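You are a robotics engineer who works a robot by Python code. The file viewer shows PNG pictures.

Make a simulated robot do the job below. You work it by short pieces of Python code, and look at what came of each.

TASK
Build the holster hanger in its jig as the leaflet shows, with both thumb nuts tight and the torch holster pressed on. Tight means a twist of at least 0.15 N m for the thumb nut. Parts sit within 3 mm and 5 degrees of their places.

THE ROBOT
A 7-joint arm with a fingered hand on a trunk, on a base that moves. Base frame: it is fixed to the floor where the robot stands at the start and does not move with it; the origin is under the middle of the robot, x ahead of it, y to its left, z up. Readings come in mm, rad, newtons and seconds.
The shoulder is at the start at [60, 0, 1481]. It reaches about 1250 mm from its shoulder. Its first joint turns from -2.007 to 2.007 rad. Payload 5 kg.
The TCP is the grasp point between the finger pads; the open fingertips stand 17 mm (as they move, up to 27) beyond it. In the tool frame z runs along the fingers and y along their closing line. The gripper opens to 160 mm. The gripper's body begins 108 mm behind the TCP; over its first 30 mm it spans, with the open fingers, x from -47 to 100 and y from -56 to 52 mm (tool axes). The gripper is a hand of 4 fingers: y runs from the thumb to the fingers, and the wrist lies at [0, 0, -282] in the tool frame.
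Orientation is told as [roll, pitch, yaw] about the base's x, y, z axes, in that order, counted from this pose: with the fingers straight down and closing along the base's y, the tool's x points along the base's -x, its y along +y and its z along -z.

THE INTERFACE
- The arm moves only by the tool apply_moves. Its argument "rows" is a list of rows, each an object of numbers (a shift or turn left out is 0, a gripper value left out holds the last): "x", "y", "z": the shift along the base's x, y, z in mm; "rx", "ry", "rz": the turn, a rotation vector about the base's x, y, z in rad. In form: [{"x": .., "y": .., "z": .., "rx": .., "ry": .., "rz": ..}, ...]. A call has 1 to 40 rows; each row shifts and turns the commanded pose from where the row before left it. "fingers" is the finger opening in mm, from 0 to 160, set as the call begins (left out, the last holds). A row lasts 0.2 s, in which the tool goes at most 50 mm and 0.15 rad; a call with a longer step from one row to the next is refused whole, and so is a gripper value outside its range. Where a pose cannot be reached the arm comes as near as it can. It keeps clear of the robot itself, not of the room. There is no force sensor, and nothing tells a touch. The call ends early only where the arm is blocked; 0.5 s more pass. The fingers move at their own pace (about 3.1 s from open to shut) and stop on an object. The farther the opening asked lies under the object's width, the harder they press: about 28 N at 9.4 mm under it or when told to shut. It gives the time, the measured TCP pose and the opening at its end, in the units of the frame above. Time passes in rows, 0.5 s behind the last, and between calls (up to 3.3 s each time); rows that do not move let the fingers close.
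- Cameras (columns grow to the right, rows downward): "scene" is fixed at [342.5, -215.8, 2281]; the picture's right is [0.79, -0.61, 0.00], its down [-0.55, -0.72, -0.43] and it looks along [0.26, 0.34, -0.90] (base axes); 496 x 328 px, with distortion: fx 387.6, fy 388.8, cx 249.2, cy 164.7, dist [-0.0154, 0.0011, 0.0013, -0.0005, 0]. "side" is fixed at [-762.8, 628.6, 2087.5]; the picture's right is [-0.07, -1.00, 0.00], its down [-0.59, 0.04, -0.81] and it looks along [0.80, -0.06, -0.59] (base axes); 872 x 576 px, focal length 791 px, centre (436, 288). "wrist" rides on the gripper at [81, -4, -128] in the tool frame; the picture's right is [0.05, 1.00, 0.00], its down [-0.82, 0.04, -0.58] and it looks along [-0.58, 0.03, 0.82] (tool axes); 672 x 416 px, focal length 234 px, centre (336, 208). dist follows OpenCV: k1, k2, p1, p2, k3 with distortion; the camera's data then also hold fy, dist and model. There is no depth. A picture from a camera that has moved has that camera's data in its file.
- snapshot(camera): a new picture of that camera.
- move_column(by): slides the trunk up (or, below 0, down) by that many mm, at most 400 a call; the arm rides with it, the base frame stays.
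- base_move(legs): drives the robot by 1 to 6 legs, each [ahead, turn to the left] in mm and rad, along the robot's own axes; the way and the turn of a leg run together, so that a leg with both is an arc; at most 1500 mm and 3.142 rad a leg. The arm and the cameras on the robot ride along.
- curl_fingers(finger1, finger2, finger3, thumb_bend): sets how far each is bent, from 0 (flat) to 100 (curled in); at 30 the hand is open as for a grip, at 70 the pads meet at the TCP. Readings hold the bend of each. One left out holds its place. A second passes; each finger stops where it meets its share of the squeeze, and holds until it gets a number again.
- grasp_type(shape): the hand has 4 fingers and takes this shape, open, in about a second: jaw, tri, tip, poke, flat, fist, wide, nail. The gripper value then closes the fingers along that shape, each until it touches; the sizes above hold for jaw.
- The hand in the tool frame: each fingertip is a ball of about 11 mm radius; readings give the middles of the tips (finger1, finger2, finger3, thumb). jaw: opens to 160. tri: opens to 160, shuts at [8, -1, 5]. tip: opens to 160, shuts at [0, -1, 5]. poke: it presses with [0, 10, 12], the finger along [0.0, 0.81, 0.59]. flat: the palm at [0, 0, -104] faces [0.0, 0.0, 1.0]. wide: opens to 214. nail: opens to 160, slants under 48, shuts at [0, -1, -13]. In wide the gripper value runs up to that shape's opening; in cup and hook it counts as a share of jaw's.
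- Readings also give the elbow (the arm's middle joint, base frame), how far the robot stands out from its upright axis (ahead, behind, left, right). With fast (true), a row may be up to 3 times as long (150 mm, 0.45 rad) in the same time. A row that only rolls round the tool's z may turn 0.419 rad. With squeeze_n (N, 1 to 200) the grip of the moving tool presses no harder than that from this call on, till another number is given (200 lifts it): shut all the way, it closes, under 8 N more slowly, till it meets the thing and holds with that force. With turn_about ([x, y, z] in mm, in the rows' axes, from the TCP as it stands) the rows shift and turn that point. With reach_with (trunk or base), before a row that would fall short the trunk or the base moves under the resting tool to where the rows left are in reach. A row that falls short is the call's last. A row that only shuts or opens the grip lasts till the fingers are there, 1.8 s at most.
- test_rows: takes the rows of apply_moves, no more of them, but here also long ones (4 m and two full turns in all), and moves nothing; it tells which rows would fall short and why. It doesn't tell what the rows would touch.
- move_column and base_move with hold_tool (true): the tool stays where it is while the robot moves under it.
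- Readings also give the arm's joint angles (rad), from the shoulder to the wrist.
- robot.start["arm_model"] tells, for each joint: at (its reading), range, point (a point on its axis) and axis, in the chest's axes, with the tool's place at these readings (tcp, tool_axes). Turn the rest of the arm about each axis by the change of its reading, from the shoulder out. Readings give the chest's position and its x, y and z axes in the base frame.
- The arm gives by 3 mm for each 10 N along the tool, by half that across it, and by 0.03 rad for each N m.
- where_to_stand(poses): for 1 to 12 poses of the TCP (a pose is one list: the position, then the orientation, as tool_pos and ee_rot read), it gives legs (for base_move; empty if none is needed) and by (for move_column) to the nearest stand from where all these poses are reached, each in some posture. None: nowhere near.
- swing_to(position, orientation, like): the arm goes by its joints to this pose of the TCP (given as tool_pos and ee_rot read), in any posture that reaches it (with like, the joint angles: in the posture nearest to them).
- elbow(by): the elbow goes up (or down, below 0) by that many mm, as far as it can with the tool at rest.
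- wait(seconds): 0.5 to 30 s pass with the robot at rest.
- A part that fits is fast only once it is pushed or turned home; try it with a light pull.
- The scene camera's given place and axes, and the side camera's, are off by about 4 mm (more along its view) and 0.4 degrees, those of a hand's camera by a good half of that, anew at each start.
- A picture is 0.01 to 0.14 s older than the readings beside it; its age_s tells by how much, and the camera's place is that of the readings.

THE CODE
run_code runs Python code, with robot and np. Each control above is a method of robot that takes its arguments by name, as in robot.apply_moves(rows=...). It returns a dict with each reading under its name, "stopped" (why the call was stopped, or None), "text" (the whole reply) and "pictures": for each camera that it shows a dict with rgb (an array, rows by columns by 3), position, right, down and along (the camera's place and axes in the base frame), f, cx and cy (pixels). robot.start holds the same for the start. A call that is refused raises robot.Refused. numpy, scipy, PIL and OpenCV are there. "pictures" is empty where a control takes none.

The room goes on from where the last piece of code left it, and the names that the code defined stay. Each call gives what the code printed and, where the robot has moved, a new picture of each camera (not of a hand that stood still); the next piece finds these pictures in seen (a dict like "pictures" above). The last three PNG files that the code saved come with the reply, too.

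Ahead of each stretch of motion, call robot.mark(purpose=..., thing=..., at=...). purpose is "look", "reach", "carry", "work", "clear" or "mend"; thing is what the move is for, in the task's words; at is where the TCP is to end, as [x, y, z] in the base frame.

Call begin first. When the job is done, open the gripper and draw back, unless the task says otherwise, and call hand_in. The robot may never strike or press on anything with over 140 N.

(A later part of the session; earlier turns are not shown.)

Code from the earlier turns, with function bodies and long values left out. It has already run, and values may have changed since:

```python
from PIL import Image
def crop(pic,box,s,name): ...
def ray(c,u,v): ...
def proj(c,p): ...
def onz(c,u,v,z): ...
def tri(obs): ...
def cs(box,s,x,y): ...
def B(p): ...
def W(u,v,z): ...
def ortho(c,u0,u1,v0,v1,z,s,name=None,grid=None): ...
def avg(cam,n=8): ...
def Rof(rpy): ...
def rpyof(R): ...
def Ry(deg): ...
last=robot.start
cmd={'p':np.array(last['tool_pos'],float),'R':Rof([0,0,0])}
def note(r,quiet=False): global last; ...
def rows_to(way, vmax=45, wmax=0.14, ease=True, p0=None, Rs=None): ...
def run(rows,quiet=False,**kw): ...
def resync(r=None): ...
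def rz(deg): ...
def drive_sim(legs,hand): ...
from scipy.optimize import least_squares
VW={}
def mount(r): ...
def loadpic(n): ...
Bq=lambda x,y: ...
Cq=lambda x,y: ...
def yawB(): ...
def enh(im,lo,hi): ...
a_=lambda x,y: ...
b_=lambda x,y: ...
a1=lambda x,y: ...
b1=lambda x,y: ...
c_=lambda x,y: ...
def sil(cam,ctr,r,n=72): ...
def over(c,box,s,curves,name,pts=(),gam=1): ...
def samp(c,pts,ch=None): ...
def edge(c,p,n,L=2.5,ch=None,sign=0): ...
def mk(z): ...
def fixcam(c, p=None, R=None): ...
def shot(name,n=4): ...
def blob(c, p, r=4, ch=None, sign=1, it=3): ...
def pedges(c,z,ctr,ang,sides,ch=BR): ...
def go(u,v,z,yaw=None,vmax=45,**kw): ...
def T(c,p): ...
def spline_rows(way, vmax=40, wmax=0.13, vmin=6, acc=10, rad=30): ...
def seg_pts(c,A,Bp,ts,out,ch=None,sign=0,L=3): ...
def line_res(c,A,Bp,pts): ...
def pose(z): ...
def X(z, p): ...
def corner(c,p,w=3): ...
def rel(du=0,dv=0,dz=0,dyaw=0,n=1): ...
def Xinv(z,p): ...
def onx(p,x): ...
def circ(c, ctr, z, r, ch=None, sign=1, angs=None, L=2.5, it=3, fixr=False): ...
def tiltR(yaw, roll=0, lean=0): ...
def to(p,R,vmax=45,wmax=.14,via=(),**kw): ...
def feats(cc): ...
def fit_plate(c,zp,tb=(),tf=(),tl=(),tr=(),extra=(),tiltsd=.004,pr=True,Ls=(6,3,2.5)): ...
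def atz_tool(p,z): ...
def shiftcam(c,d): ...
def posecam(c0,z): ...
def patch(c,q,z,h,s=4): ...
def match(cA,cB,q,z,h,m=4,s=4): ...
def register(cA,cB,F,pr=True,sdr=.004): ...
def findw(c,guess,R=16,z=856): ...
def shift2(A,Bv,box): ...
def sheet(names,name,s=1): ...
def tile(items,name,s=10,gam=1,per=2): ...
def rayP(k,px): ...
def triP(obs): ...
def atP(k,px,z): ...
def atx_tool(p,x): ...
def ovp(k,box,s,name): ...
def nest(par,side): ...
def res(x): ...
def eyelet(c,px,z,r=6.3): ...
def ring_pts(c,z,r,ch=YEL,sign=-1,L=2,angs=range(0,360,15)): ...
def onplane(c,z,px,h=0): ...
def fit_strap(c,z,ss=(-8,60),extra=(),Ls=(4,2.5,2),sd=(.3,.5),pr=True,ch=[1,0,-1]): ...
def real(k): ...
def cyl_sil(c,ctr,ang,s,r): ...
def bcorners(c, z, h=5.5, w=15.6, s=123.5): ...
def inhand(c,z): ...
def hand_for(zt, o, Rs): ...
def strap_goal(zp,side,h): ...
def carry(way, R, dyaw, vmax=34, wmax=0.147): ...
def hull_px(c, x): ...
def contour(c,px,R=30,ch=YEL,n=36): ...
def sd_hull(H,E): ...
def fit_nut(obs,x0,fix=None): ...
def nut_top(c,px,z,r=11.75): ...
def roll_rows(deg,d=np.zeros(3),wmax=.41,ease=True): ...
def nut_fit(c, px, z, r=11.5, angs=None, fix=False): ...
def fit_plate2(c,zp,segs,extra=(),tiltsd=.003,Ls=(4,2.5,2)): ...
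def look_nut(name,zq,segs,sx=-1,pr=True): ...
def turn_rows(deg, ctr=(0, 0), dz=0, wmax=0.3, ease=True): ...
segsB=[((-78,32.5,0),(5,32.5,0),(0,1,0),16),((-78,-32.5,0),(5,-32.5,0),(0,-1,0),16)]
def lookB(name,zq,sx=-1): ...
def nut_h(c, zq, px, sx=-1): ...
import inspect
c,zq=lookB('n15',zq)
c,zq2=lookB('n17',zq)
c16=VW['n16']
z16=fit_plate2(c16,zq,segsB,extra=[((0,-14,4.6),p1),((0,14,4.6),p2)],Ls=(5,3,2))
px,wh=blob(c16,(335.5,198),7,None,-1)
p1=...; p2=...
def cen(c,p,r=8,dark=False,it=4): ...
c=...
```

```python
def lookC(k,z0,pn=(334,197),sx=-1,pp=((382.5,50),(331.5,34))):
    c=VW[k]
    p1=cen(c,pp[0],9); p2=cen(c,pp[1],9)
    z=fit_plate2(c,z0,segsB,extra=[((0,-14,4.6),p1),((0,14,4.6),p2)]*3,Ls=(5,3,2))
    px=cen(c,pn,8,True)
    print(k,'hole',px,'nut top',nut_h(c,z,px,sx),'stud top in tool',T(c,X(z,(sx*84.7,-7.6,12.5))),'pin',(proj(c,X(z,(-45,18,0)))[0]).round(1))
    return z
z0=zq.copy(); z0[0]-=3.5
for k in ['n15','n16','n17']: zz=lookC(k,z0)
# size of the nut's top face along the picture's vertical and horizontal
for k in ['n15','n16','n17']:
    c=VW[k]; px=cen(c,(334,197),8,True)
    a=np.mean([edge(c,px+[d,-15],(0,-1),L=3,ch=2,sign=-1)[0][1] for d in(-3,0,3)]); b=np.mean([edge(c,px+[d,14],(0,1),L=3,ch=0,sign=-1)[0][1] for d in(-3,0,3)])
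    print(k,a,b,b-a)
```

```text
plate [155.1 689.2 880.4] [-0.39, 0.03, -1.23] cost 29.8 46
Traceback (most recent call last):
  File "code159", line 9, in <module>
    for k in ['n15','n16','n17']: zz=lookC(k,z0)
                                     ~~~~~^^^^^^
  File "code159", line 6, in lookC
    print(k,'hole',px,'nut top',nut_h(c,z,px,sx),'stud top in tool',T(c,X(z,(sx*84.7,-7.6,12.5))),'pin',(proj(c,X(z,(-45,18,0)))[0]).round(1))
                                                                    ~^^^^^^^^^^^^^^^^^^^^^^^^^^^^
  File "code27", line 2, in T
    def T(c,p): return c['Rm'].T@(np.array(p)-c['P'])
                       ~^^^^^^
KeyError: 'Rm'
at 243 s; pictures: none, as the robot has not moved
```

```python
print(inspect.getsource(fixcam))
def lookC(k,z0,pn=(334,197),sx=-1,pp=((382.5,50),(331.5,34))):
    c=fixcam(VW[k])
    p1=cen(c,pp[0],9); p2=cen(c,pp[1],9)
    z=fit_plate2(c,z0,segsB,extra=[((0,-14,4.6),p1),((0,14,4.6),p2)]*3,Ls=(5,3,2))
    px=cen(c,pn,8,True)
    print(k,'hole',px,'nut top',nut_h(c,z,px,sx),'stud top in tool',T(c,X(z,(sx*84.7,-7.6,12.5))),'pin',(proj(c,X(z,(-45,18,0)))[0]).round(1))
    return z
for k in ['n15','n16','n17']: zz=lookC(k,z0)
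for k in ['n15','n16','n17']:
    c=VW[k]; px=cen(c,(334,197),8,True)
    a=np.mean([edge(c,px+[d,-15],(0,-1),L=3,ch=2,sign=-1)[0][1] for d in(-3,0,3)]); b=np.mean([edge(c,px+[d,14],(0,1),L=3,ch=0,sign=-1)[0][1] for d in(-3,0,3)])
    print(k,a,b,b-a)
```

```text
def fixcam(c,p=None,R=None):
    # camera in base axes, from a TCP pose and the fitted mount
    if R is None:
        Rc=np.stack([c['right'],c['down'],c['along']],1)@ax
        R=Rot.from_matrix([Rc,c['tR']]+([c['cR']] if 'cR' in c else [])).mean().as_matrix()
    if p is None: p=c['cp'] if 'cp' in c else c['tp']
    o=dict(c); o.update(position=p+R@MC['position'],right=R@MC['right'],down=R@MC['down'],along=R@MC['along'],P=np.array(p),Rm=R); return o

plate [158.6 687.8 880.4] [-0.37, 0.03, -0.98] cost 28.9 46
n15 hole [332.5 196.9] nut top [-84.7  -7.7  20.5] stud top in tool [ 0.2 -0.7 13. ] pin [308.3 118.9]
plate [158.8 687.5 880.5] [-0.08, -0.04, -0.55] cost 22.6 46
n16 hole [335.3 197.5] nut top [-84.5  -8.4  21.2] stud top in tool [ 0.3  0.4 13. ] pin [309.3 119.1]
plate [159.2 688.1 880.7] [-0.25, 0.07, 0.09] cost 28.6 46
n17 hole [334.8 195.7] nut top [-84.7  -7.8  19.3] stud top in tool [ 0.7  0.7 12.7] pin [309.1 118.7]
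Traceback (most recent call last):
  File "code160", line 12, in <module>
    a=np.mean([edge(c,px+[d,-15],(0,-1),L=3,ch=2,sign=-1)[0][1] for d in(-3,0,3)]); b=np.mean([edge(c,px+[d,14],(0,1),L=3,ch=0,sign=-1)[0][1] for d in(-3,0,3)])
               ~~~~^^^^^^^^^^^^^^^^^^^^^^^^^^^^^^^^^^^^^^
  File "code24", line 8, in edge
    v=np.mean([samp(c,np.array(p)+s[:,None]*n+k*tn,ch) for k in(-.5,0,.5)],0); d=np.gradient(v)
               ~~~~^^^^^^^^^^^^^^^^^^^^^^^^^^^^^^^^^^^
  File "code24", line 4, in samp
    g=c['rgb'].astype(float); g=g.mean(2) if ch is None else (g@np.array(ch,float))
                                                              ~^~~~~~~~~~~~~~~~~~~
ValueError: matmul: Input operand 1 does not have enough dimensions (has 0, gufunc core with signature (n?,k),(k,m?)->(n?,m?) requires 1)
at 243 s; pictures: none, as the robot has not moved
```

```python
def stroke(name,deg=360,op=31,cl=13,sq=10,dz=0,look=True):
    r=run([{}]+turn_rows(deg,(0,-.7),wmax=.41),fingers=op,quiet=True)
    ca=shot(name+'a',4)
    r=run([{}]+turn_rows(-deg,(0,-.7),dz=dz,wmax=.41),fingers=cl,squeeze_n=sq); print(r['fingertips'])
    cb=shot(name+'b',4)
stroke('n18')
za=lookC('n18a',zq); zb=lookC('n18b',zq)
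tile([('n17',(290,160,380,235)),('n18a',(290,160,380,235)),('n18b',(290,160,380,235))],'b.png',s=6,per=3)
```

```text
t 252.8 stop None | B [ 73.  680.2 904.9] yawB 99.9 err [-0.7 -0.8 -1.1] mrad [ 0.1  5.1 -2.3] grip 16.0 q [-1.773, 0.99, -0.901, 1.918, 1.098, 0.829, 2.894]
[[29.9, 11.7, 5.0], [-0.1, 21.0, 5.7], [-30.3, 13.8, 5.2], [-0.3, -20.5, 4.2]]
plate [159.3 689.1 880.1] [-0.4, 0.08, 0.2] cost 22.3 46
n18a hole [333.5 194.7] nut top [-84.7  -7.7  19.4] stud top in tool [ 1.  -0.1 13.3] pin [307.8 118. ]
plate [159.4 688.  879.9] [-0.36, -0.02, 0.28] cost 21.1 46
n18b hole [335.4 194.2] nut top [-84.7  -7.8  18.7] stud top in tool [ 0.9  1.1 13.5] pin [309.5 118.1]
at 253 s; pictures: scene, wrist, side, b.png
```

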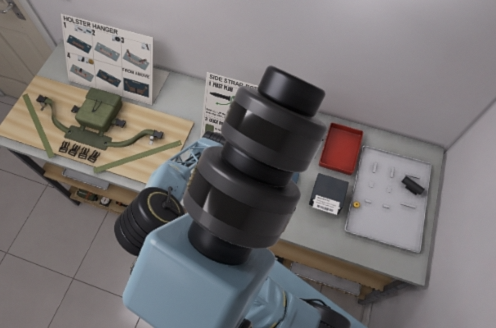

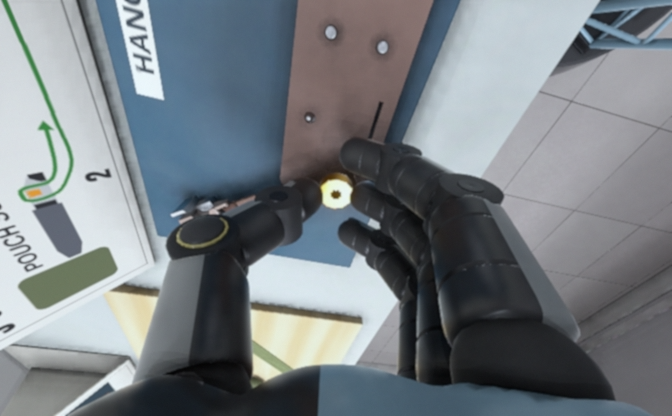

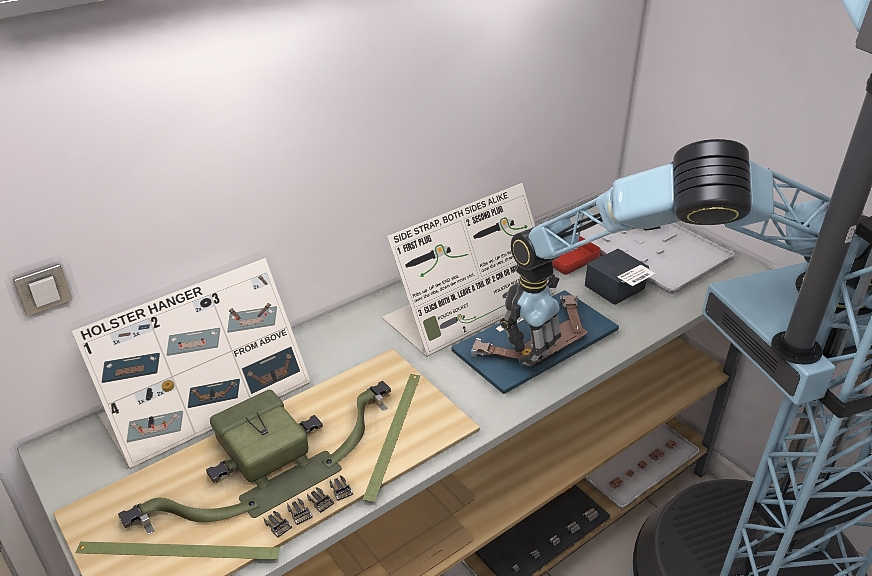

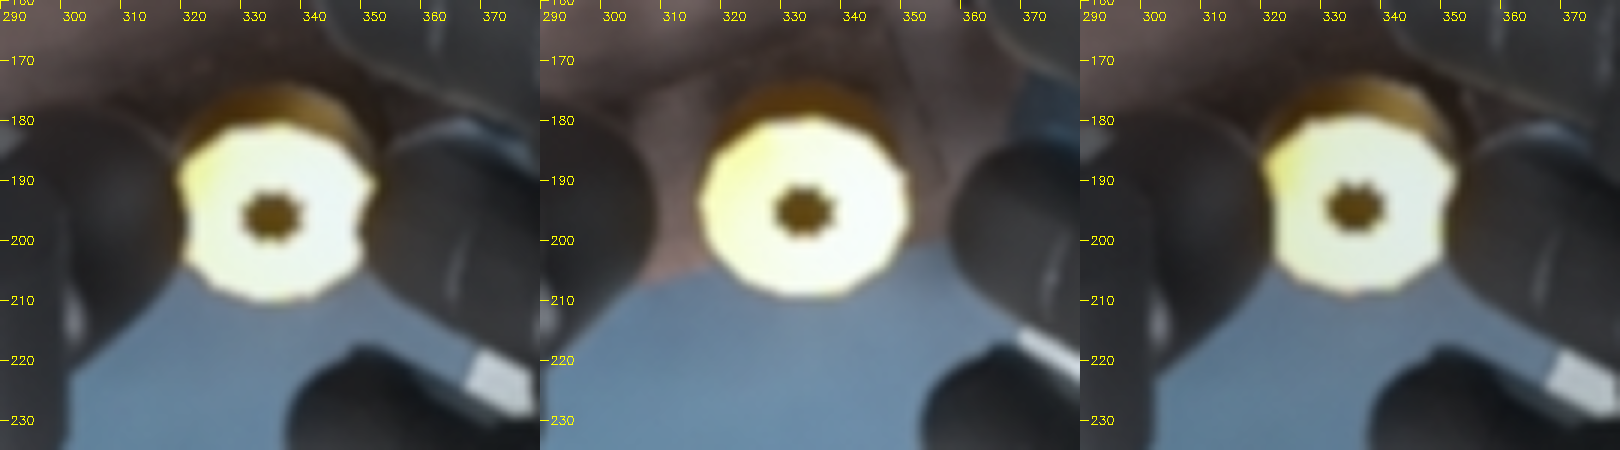

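```python
s=avg('side',10); VW['s18']=s
print([k for k in VW.keys()])
tile([('s18',(500,325,560,375))],'a.png',s=16,gam=.7,per=1)
print(proj(s,[X(zb,(-84.7,-7.6,h)) for h in(0,5,13.5,18.7)]))
```

```text
['jig0', 'pre', 'tray0', 'tray1', 'tray2', 'tray3', 'tray4', 'tray5', 'tray6', 'jig1', 'jig2', 'jig3', 'jig4', 'jig5', 'w0', 'w1', 'w2', 'w3', 'w4', 'w5', 'w6', 'w7', 'w8', 'w9', 'w10', 'w11', 'w12', 'w13', 'w14', 'p0', 'p1', 'p2', 'p3', 'x0', 'x1', 'x2', 'x3', 'x4_0', 'x4_1', 'x5', 'x6', 'x7', 'x8', 'q0', 'q0b', 'q1', 'q2', 'q3', 's0', 's1', 's2', 's3', 's4', 's5', 's6', 's7', 's8', 's9', 's10', 's11', 's12', 's13', 's14', 's15', 's16', 's17', 's18', 's19', 's20', 's21', 's22', 't0', 't1', 't2', 't3', 't4', 't5', 't6', 'n0', 'n1', 'n2', 'n3', 'n4', 'n5', 'n6', 'n7', 'n8', 'n9', 'n10', 'n11', 'n11b', 'n12', 'n13', 'n14', 'n15', 'n16', 'n17', 'n18a', 'n18b']
[[527.6 353.5]
 [527.8 351.9]
 [528.  349.1]
 [528.1 347.4]]
at 253 s; pictures: a.png
```

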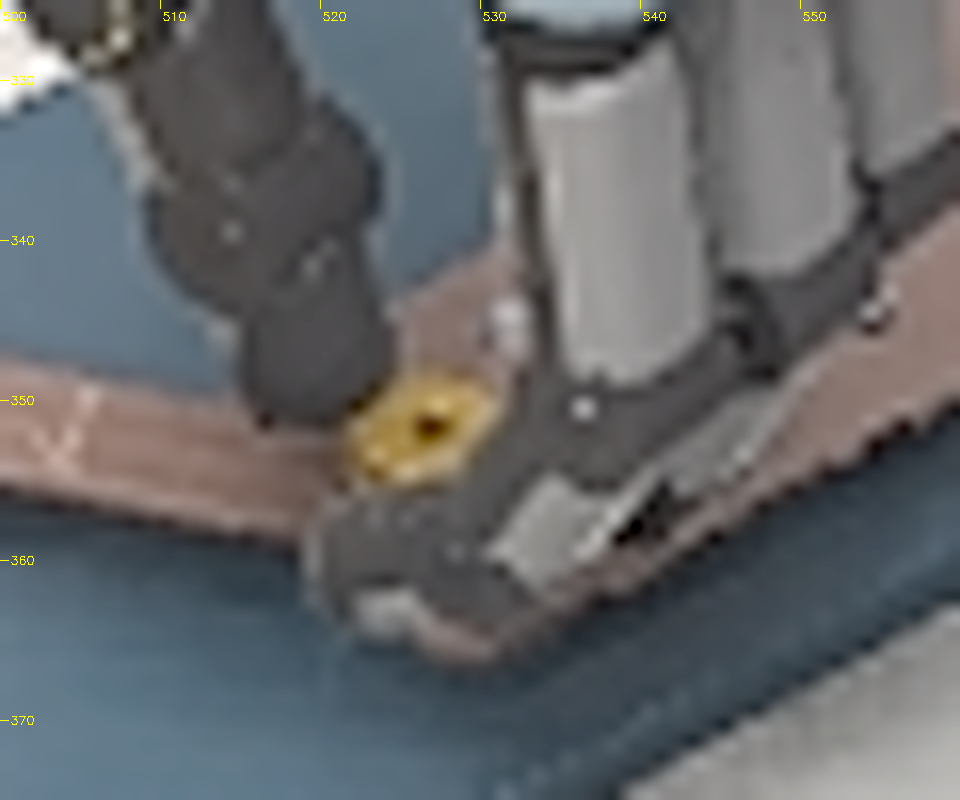

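```python
r=run([{}]+turn_rows(360,(0,-.7),wmax=.41),fingers=31)
ca=shot('n19a',6); za=lookC('n19a',zq)
def topfit(k,z,sx=-1,p0=(334,195)):
    # 12-gon outline of the top face: centre, size, phase
    c=fixcam(VW[k]); px=cen(c,p0,8,True); h=nut_h(c,z,px,sx)[2]
    th=np.radians(np.arange(0,360,4)); pts=[]
    ctr=X(z,(sx*84.7,-7.6,h))
    for t in th:
        p=proj(c,X(z,(sx*84.7+11.3*np.cos(t),-7.6+11.3*np.sin(t),h)))[0]; n=p-proj(c,ctr)[0]
        e=edge(c,p,n,L=2.5,ch=(.5,.5,0),sign=-1)[0]
        o,d=ray(c,*e); a=Xinv(z,o); b=Xinv(z,o+d)-a; q=a+b*(h-a[2])/b[2]; pts.append(q[:2])
    pts=np.array(pts)
    def res(x):
        d=pts-x[:2]; an=np.arctan2(d[:,1],d[:,0]); r=np.hypot(*d.T); ph=(an-x[3]+np.pi/12)%(np.pi/6)-np.pi/12
        return r*np.cos(ph)-x[2]
    best=min([least_squares(res,[sx*84.7,-7.6,11.1,p],loss='soft_l1',f_scale=.1) for p in np.radians([0,7.5,15,22.5])],key=lambda f:f.cost)
    x=best.x; print(k,'h',h,'ctr',x[:2].round(2),'flat r %.2f phase %.1f cost %.2f'%(x[2],np.degrees(x[3])%30,best.cost)); return x
for k in['n15','n18a','n19a']:
    z=lookC(k,zq); topfit(k,z)
tile([('n15',(290,160,380,235)),('n18a',(290,160,380,235)),('n19a',(290,160,380,235))],'b.png',s=6,per=3)
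```

```text
t 257.9 stop None | B [ 72.8 681.9 904. ] yawB 100.2 err [-0.9  0.9 -2. ] mrad [-0.2  7.1  2.7] grip 32.0 q [-0.719, 0.805, 0.496, 1.916, -0.663, 0.585, -1.988]
plate [159.9 688.  880.4] [-0.35, 0.05, 0.09] cost 16.2 46
n19a hole [335.1 193.9] nut top [-84.7  -7.7  18.5] stud top in tool [ 1.5  0.9 13. ] pin [309.6 117.4]
plate [158.6 687.8 880.4] [-0.37, 0.03, -0.98] cost 28.9 46
n15 hole [332.5 196.9] nut top [-84.7  -7.7  20.5] stud top in tool [ 0.2 -0.7 13.1] pin [308.3 118.9]
n15 h 20.48 ctr [-84.9  -8.2] flat r 11.37 phase 17.8 cost 0.20
plate [159.3 689.1 880.1] [-0.4, 0.08, 0.2] cost 22.3 46
n18a hole [333.5 194.7] nut top [-84.7  -7.7  19.4] stud top in tool [ 1.  -0.1 13.3] pin [307.8 118. ]
n18a h 19.35 ctr [-84.9  -8.2] flat r 11.40 phase 20.9 cost 0.19
plate [159.9 688.  880.4] [-0.35, 0.05, 0.09] cost 16.2 46
n19a hole [335.1 193.9] nut top [-84.7  -7.7  18.5] stud top in tool [ 1.5  0.9 13. ] pin [309.6 117.4]
n19a h 18.5 ctr [-84.9  -8.2] flat r 11.37 phase 22.4 cost 0.29
at 258 s; pictures: scene, wrist, side, b.png
```

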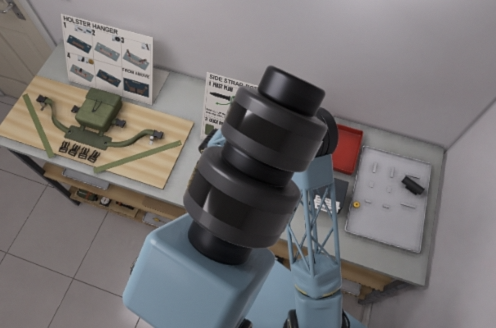

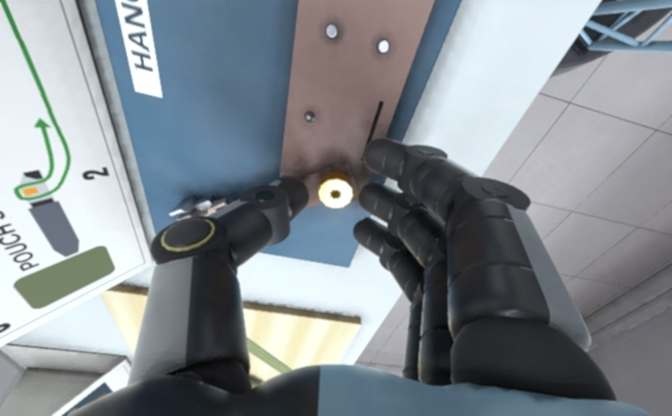

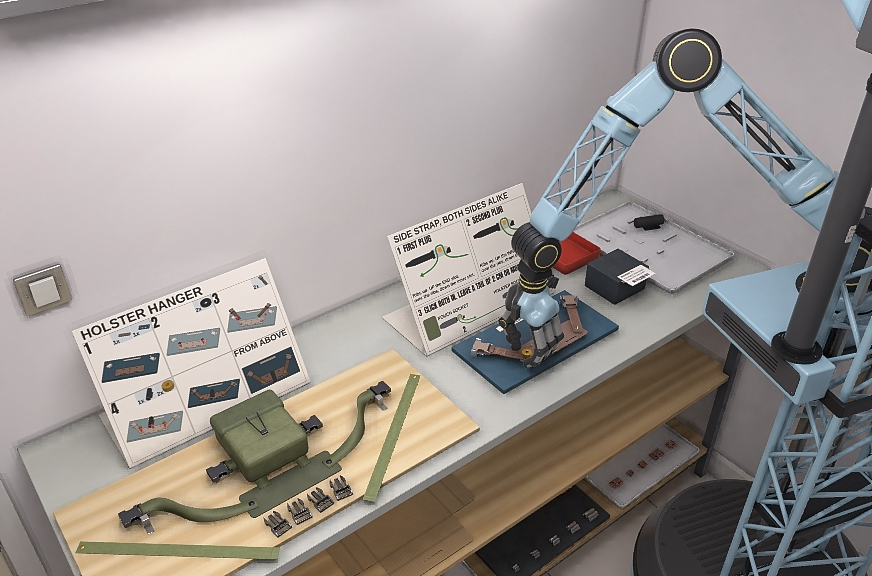

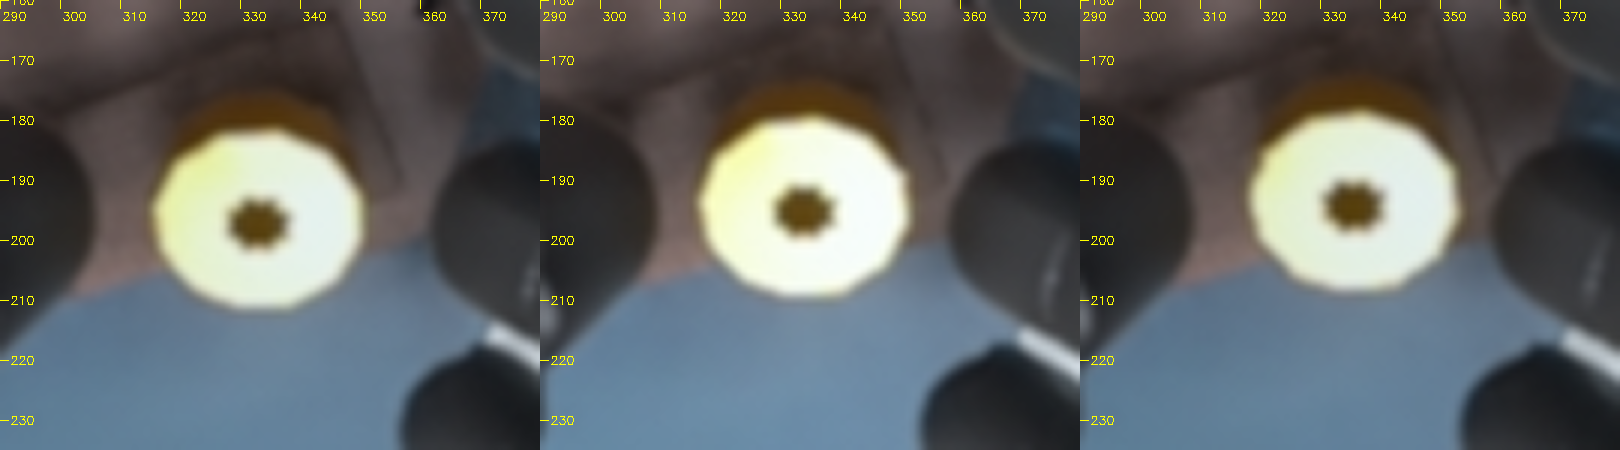

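```python
def cycle(name,deg=360,op=31,cl=13,sq=10,dz=0,sx=-1):
    r=run([{}]+turn_rows(-deg,(0,-.7),dz=dz,wmax=.41),fingers=cl,squeeze_n=sq); print(r['fingertips'])
    shot(name+'b',3)
    r=run([{}]+turn_rows(deg,(0,-.7),wmax=.41),fingers=op)
    shot(name+'a',6)
cycle('n20',dz=-.5)
z=lookC('n20a',zq); topfit('n20a',z)
tile([('n19a',(290,160,380,235)),('n20b',(290,160,380,235)),('n20a',(290,160,380,235))],'b.png',s=6,per=3)
```

```text
t 262.9 stop None | B [ 73.  680.9 905.6] yawB 99.4 err [-0.7 -0.1  0.1] mrad [  2.8   1.5 -10.3] grip 15.5 q [-1.78, 0.997, -0.911, 1.918, 1.103, 0.838, 2.901]
[[30.1, 15.4, 5.3], [-0.5, 19.3, 7.4], [-29.4, 13.4, 5.0], [-0.4, -19.9, 4.4]]
t 268.1 stop None | B [ 73.3 681.5 903.6] yawB 100.3 err [-0.4  0.5 -1.9] mrad [ 0.2 -1.   5.7] grip 32.2 q [-0.733, 0.801, 0.482, 1.915, -0.649, 0.585, -2.0]
plate [159.9 687.7 879.8] [-0.41, 0.01, -0.48] cost 23.6 46
n20a hole [334.3 193. ] nut top [-84.7  -7.7  17.7] stud top in tool [ 1.4  0.3 13.1] pin [309.6 117. ]
n20a h 17.68 ctr [-84.9  -8.2] flat r 11.41 phase 23.9 cost 0.18
at 268 s; pictures: scene, wrist, side, b.png
```

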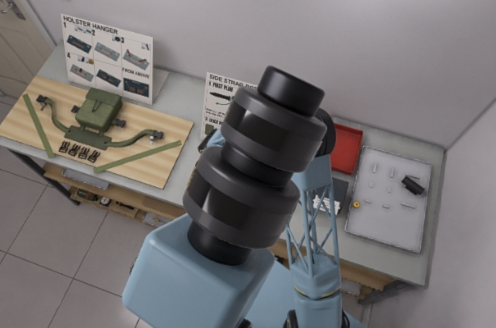

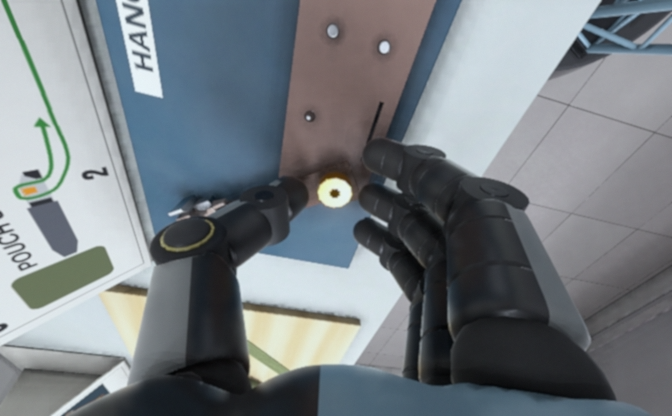

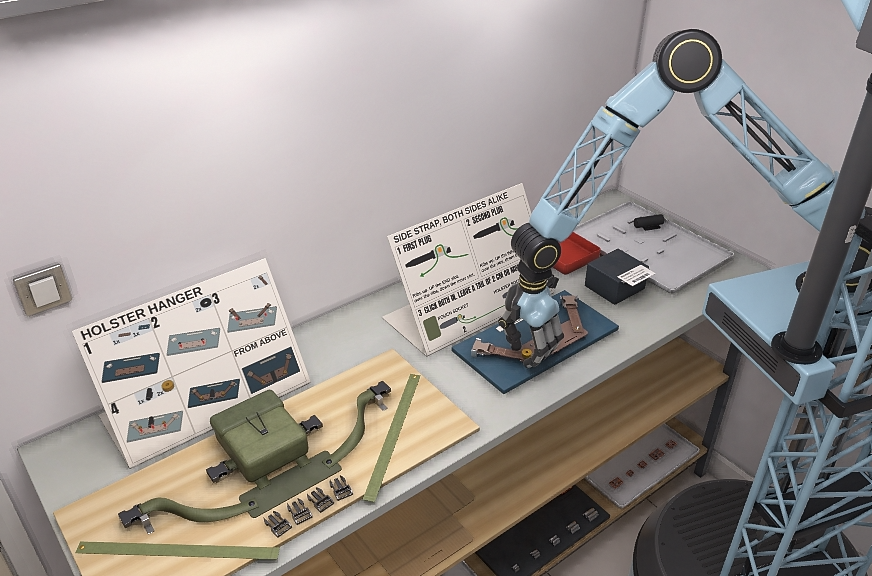

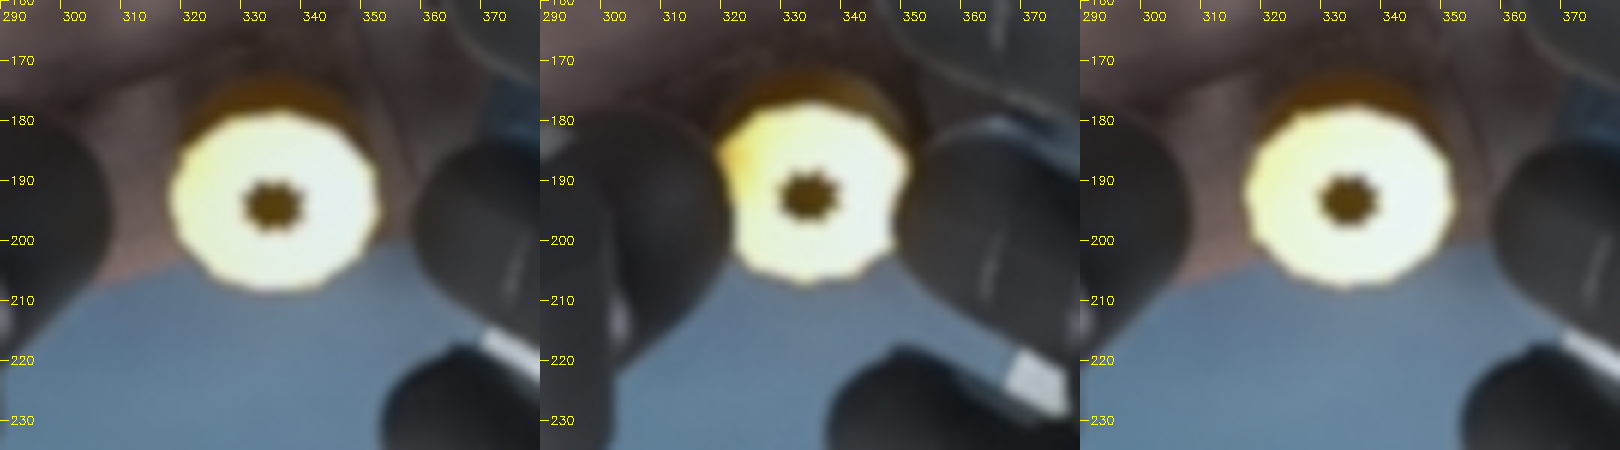

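```python
cycle('n21',dz=-.5)
z=lookC('n21a',zq); x=topfit('n21a',z)
if abs((np.degrees(x[3])-24+15)%30-15)<6:
    cycle('n22',dz=-.4,cl=11)
    z=lookC('n22a',zq); x=topfit('n22a',z)
    tile([('n21b',(290,160,380,235)),('n21a',(290,160,380,235)),('n22b',(290,160,380,235)),('n22a',(290,160,380,235))],'b.png',s=6,per=2)
```

```text
t 273.0 stop None | B [ 72.5 680.  905.6] yawB 99.5 err [-1.2 -1.   0.6] mrad [ 4.3 -1.3 -8.3] grip 16.6 q [-1.782, 0.997, -0.915, 1.918, 1.107, 0.84, 2.896]
[[30.3, 15.8, 6.8], [-0.1, 18.2, 6.5], [-29.3, 14.0, 4.6], [0.1, -19.9, 2.6]]
t 278.2 stop None | B [ 73.3 681.  906.4] yawB 100.4 err [-0.4  0.   1.4] mrad [-4.3  1.3  6.7] grip 32.3 q [-0.726, 0.801, 0.485, 1.915, -0.644, 0.586, -2.009]
plate [158.9 687.5 878.3] [-0.34, 0.12, -0.6] cost 20.2 46
n21a hole [333.9 192.7] nut top [-84.7  -7.6  16.4] stud top in tool [ 0.4  0.2 14. ] pin [309.6 118.2]
n21a h 16.41 ctr [-84.9  -8.1] flat r 11.41 phase 27.3 cost 0.21
t 282.8 stop None | B [ 71.1 681.7 906.7] yawB 99.4 err [-2.6  0.7  2.1] mrad [  3.6   8.7 -11.4] grip 16.2 q [-1.782, 0.995, -0.915, 1.918, 1.11, 0.838, 2.897]
[[29.8, 16.1, 6.0], [0.0, 17.4, 4.7], [-30.1, 16.7, 4.6], [0.0, -17.1, 3.2]]
t 287.8 stop None | B [ 74.1 681.2 903.7] yawB 100.3 err [ 0.4  0.2 -0.9] mrad [-0.8 -1.2  4.7] grip 31.2 q [-0.747, 0.794, 0.457, 1.916, -0.621, 0.574, -2.023]
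plate [158.2 688.4 878.9] [-0.43, 0.08, -0.43] cost 30.6 46
n22a hole [332.6 193.9] nut top [-84.7  -7.6  16.1] stud top in tool [-0.2 -0.6 13. ] pin [308.  119.7]
n22a h 16.09 ctr [-84.9  -8.1] flat r 11.41 phase 11.1 cost 0.25
at 288 s; pictures: scene, wrist, side, b.png
```

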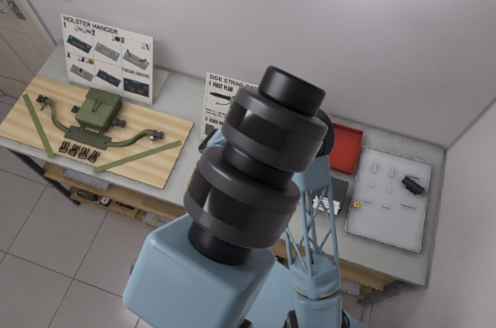

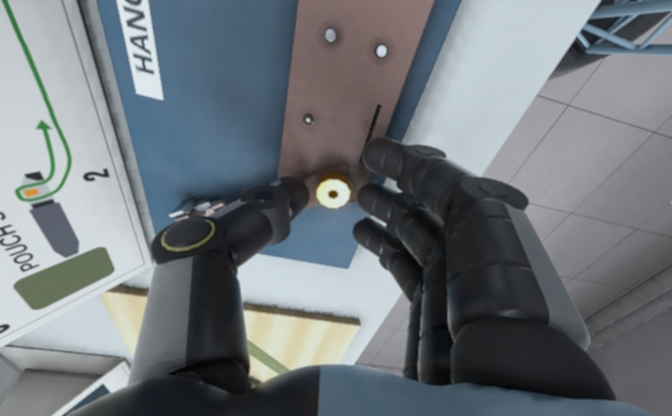

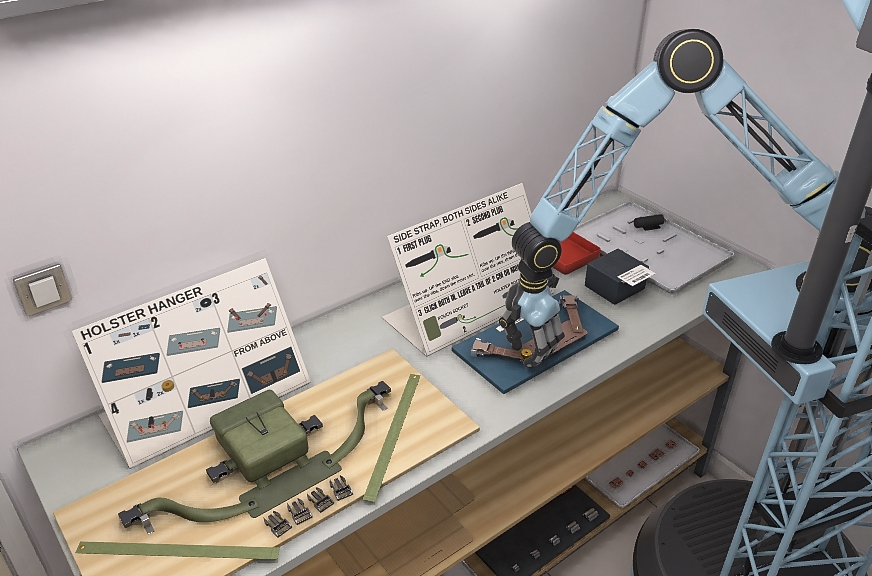

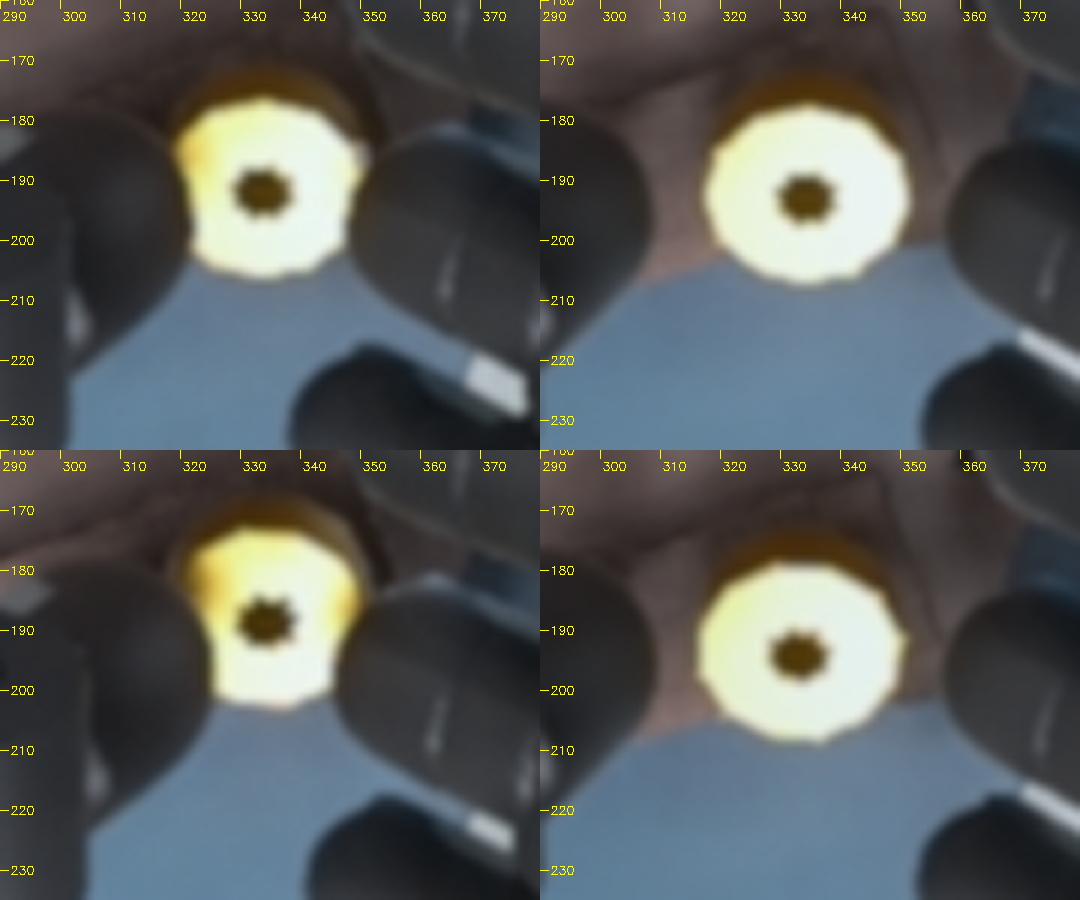

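```python
stud=B(X(zq,(-84.7,-7.6,0))); print(stud)
R=Ry(132); off=B(R@np.array([.5,-.6,0])); tgt=np.array([stud[0]+.3-off[0],stud[1]-off[1],888.4]); print(tgt)
robot.mark(purpose='reach',thing='first thumb nut',at=[float(x) for x in W(*tgt)])
to(W(tgt[0],tgt[1],927),R,vmax=8,wmax=.14)
r=note(robot.grasp_type(shape='nail'))
r=run([{}]*7+rel(dz=-14,n=4),fingers=32); print(r['fingertips'])
c=shot('n23',5)
def lookD(k,z0,sx=-1,segs_=None):
    c=fixcam(VW[k]); ex=[]
    for q in((0,-14,4.6),(0,14,4.6)):
        ex.append((q,cen(c,proj(c,X(z0,q))[0],8)))
    z=fit_plate2(c,z0,segs_ or segsB,extra=ex*3,Ls=(4,3,2))
    print(k,'stud top in tool',T(c,X(z,(sx*84.7,-7.6,12.5))),'hole expected',proj(c,X(z,(sx*84.7,-7.6,16)))[0]); return z
z=lookD('n23',zq)
Image.fromarray(c['rgb'].astype(np.uint8)).resize((1344,832),Image.BICUBIC).save('a.png')
```

```text
[ 73.6 681.7 880.3]
[ 73.9 681.  888.4]
t 289.4 stop None | B [ 72.5 680.9 926.8] yawB 132.3 err [-1.4 -0.  -0.2] mrad [-2.2 -0.6  5.2] grip 31.2 q [-0.628, 0.805, 0.621, 1.918, -0.745, 0.665, -2.484]
t 290.3 stop None | B [ 72.6 681.1 926.6] yawB 132.0 err [-1.3  0.1 -0.4] mrad [-1.4  0.1  0.2] grip 159.5 q [-0.628, 0.805, 0.62, 1.918, -0.744, 0.665, -2.482]
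t 295.3 stop None | B [ 73.4 681.  911.6] yawB 132.1 err [-0.5  0.1 -1.4] mrad [-2.9 -1.3  2.2] grip 33.0 q [-0.641, 0.827, 0.602, 1.915, -0.763, 0.648, -2.47]
[[30.4, 123.4, -14.8], [-0.8, 25.7, -11.7], [-29.7, 124.4, -15.2], [0.1, -28.5, -14.0]]
plate [159.5 688.6 877.9] [-1.89, 0.06, -0.38] cost 29.4 46
n23 stud top in tool [ 1.4 -0.3 22.3] hole expected [333.3 185. ]
at 295 s; pictures: scene, wrist, side, a.png
```

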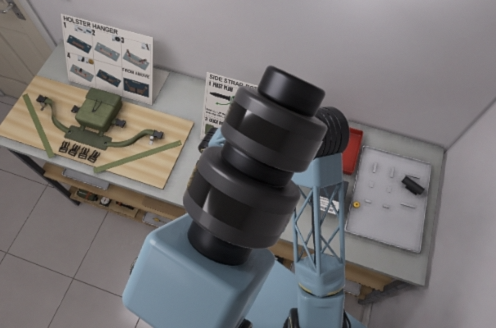

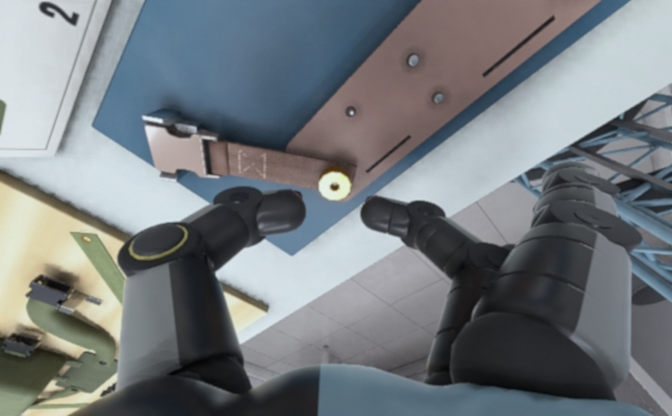

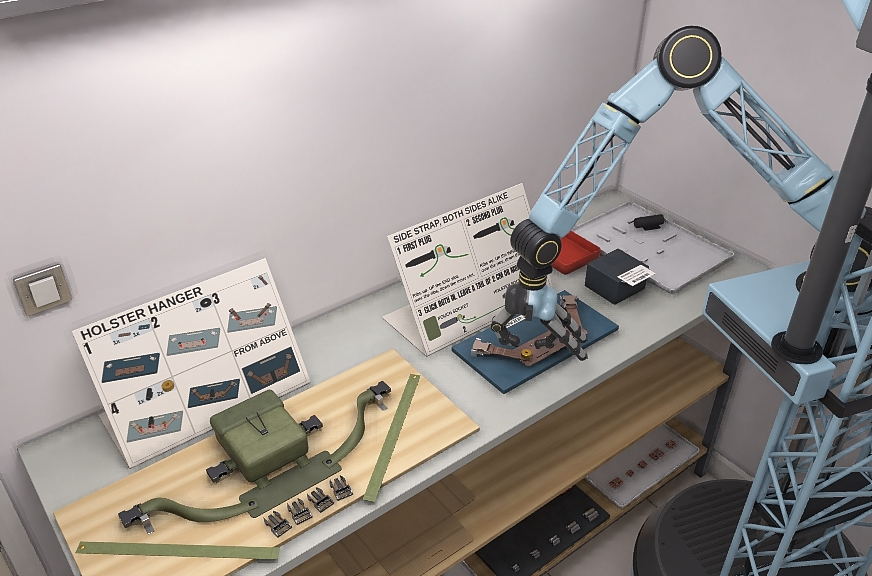

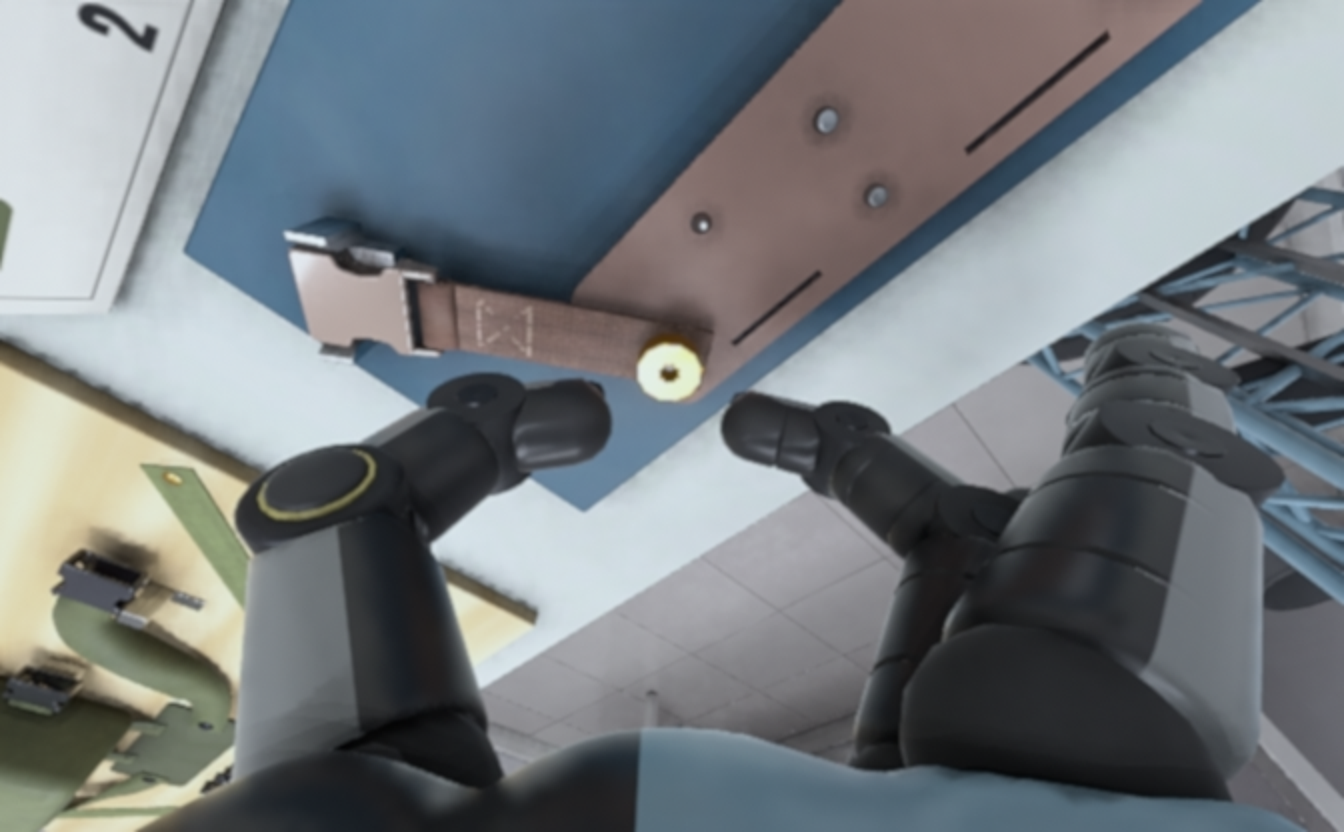

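```python
c=shot('n23',12)
tile([('n23',(285,155,385,225))],'b.png',s=12,per=1,gam=.8)
x=topfit('n23',z,p0=(334.5,186.5))
zz=zq.copy()
for h in(4.5,7,9): print(h,proj(c,X(z,(-84.7+11.4*np.cos(np.radians(42)),-7.6+11.4*np.sin(np.radians(42)),h))).round(1))
```

```text
n23 h 18.56 ctr [-84.   -8.3] flat r 11.16 phase 11.5 cost 0.21
4.5 [[334.7 163.5]]
7 [[334.6 164.9]]
9 [[334.6 166. ]]
at 295 s; pictures: b.png
```

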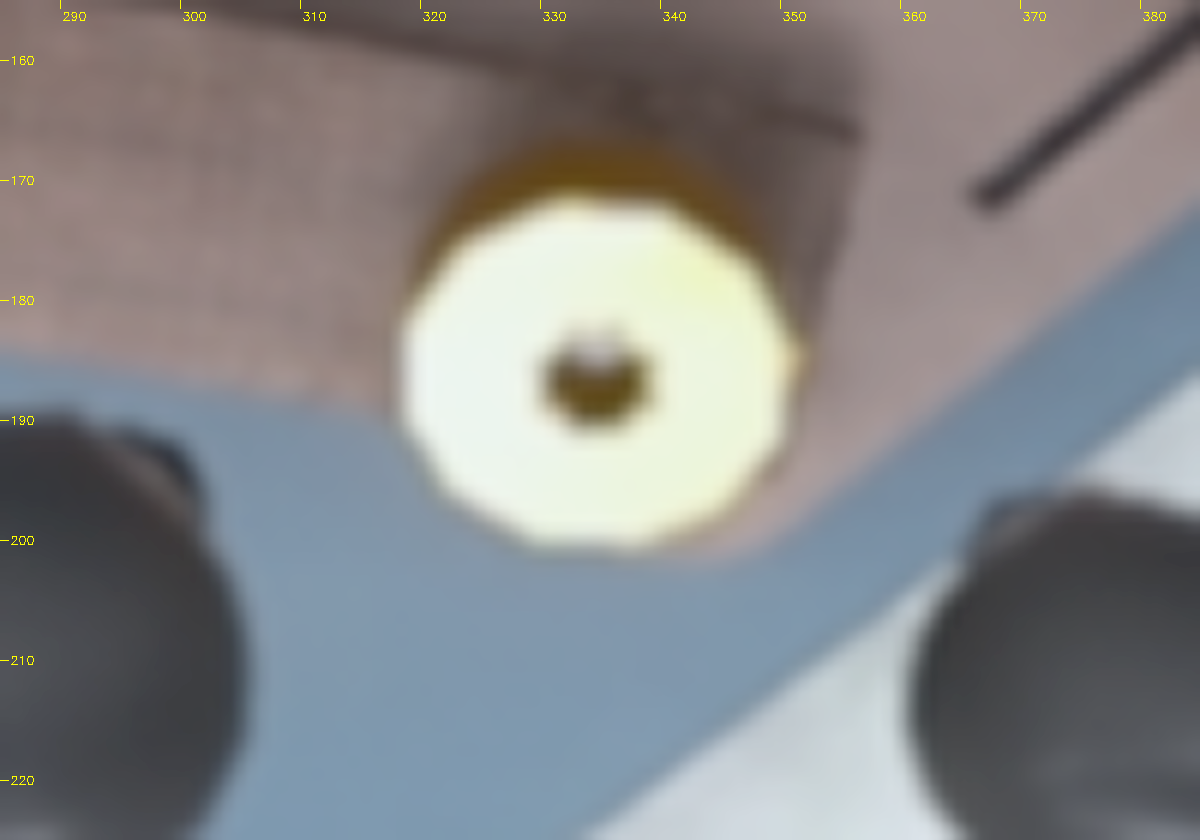

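```python
p=B(cmd['p']); d=889.6-p[2]
r=run(rel(.4,.3,d*.45)+rel(dz=d*.33)+rel(dz=d*.16)+rel(dz=d*.06))
shot('n24',4)
robot.mark(purpose='work',thing='first thumb nut',at=[float(x) for x in cmd['p']])
r=run([{}],fingers=4,squeeze_n=14); print(r['fingertips'])
shot('n25',4)
r=run(turn_rows(-140,(.5,-.7),dz=-.4,wmax=.3)); print(r['fingertips'])
shot('n26',4)
tile([('n24',(285,170,385,250)),('n25',(285,170,385,250)),('n26',(285,170,385,250))],'b.png',s=6,per=3,gam=.8)
```

```text
t 296.3 stop None | B [ 74.6 679.9 889. ] yawB 132.0 err [ 0.3 -1.4 -0.6] mrad [-2.9 -1.3  0.2] grip 33.0 q [-0.66, 0.859, 0.574, 1.913, -0.791, 0.614, -2.447]
t 297.8 stop None | B [ 74.7 679.7 889. ] yawB 132.1 err [ 0.4 -1.6 -0.6] mrad [-1.4  0.1  2.2] grip 15.4 q [-0.66, 0.859, 0.574, 1.913, -0.792, 0.614, -2.447]
[[30.0, 120.3, -9.5], [0.0, 17.1, -12.9], [-29.8, 118.1, -9.0], [-0.6, -22.1, -13.9]]
t 300.2 stop None | B [ 71.9 683.1 890.7] yawB -8.0 err [-1.6  0.4  1.5] mrad [ 5.6  4.3 -0.4] grip 12.5 q [-1.091, 0.757, 0.017, 1.915, -0.028, 0.463, -0.627]
[[30.4, 95.1, 3.8], [0.1, 17.4, -10.9], [-29.8, 96.6, 3.8], [-0.2, -20.1, -13.6]]
at 300 s; pictures: scene, wrist, side, b.png
```

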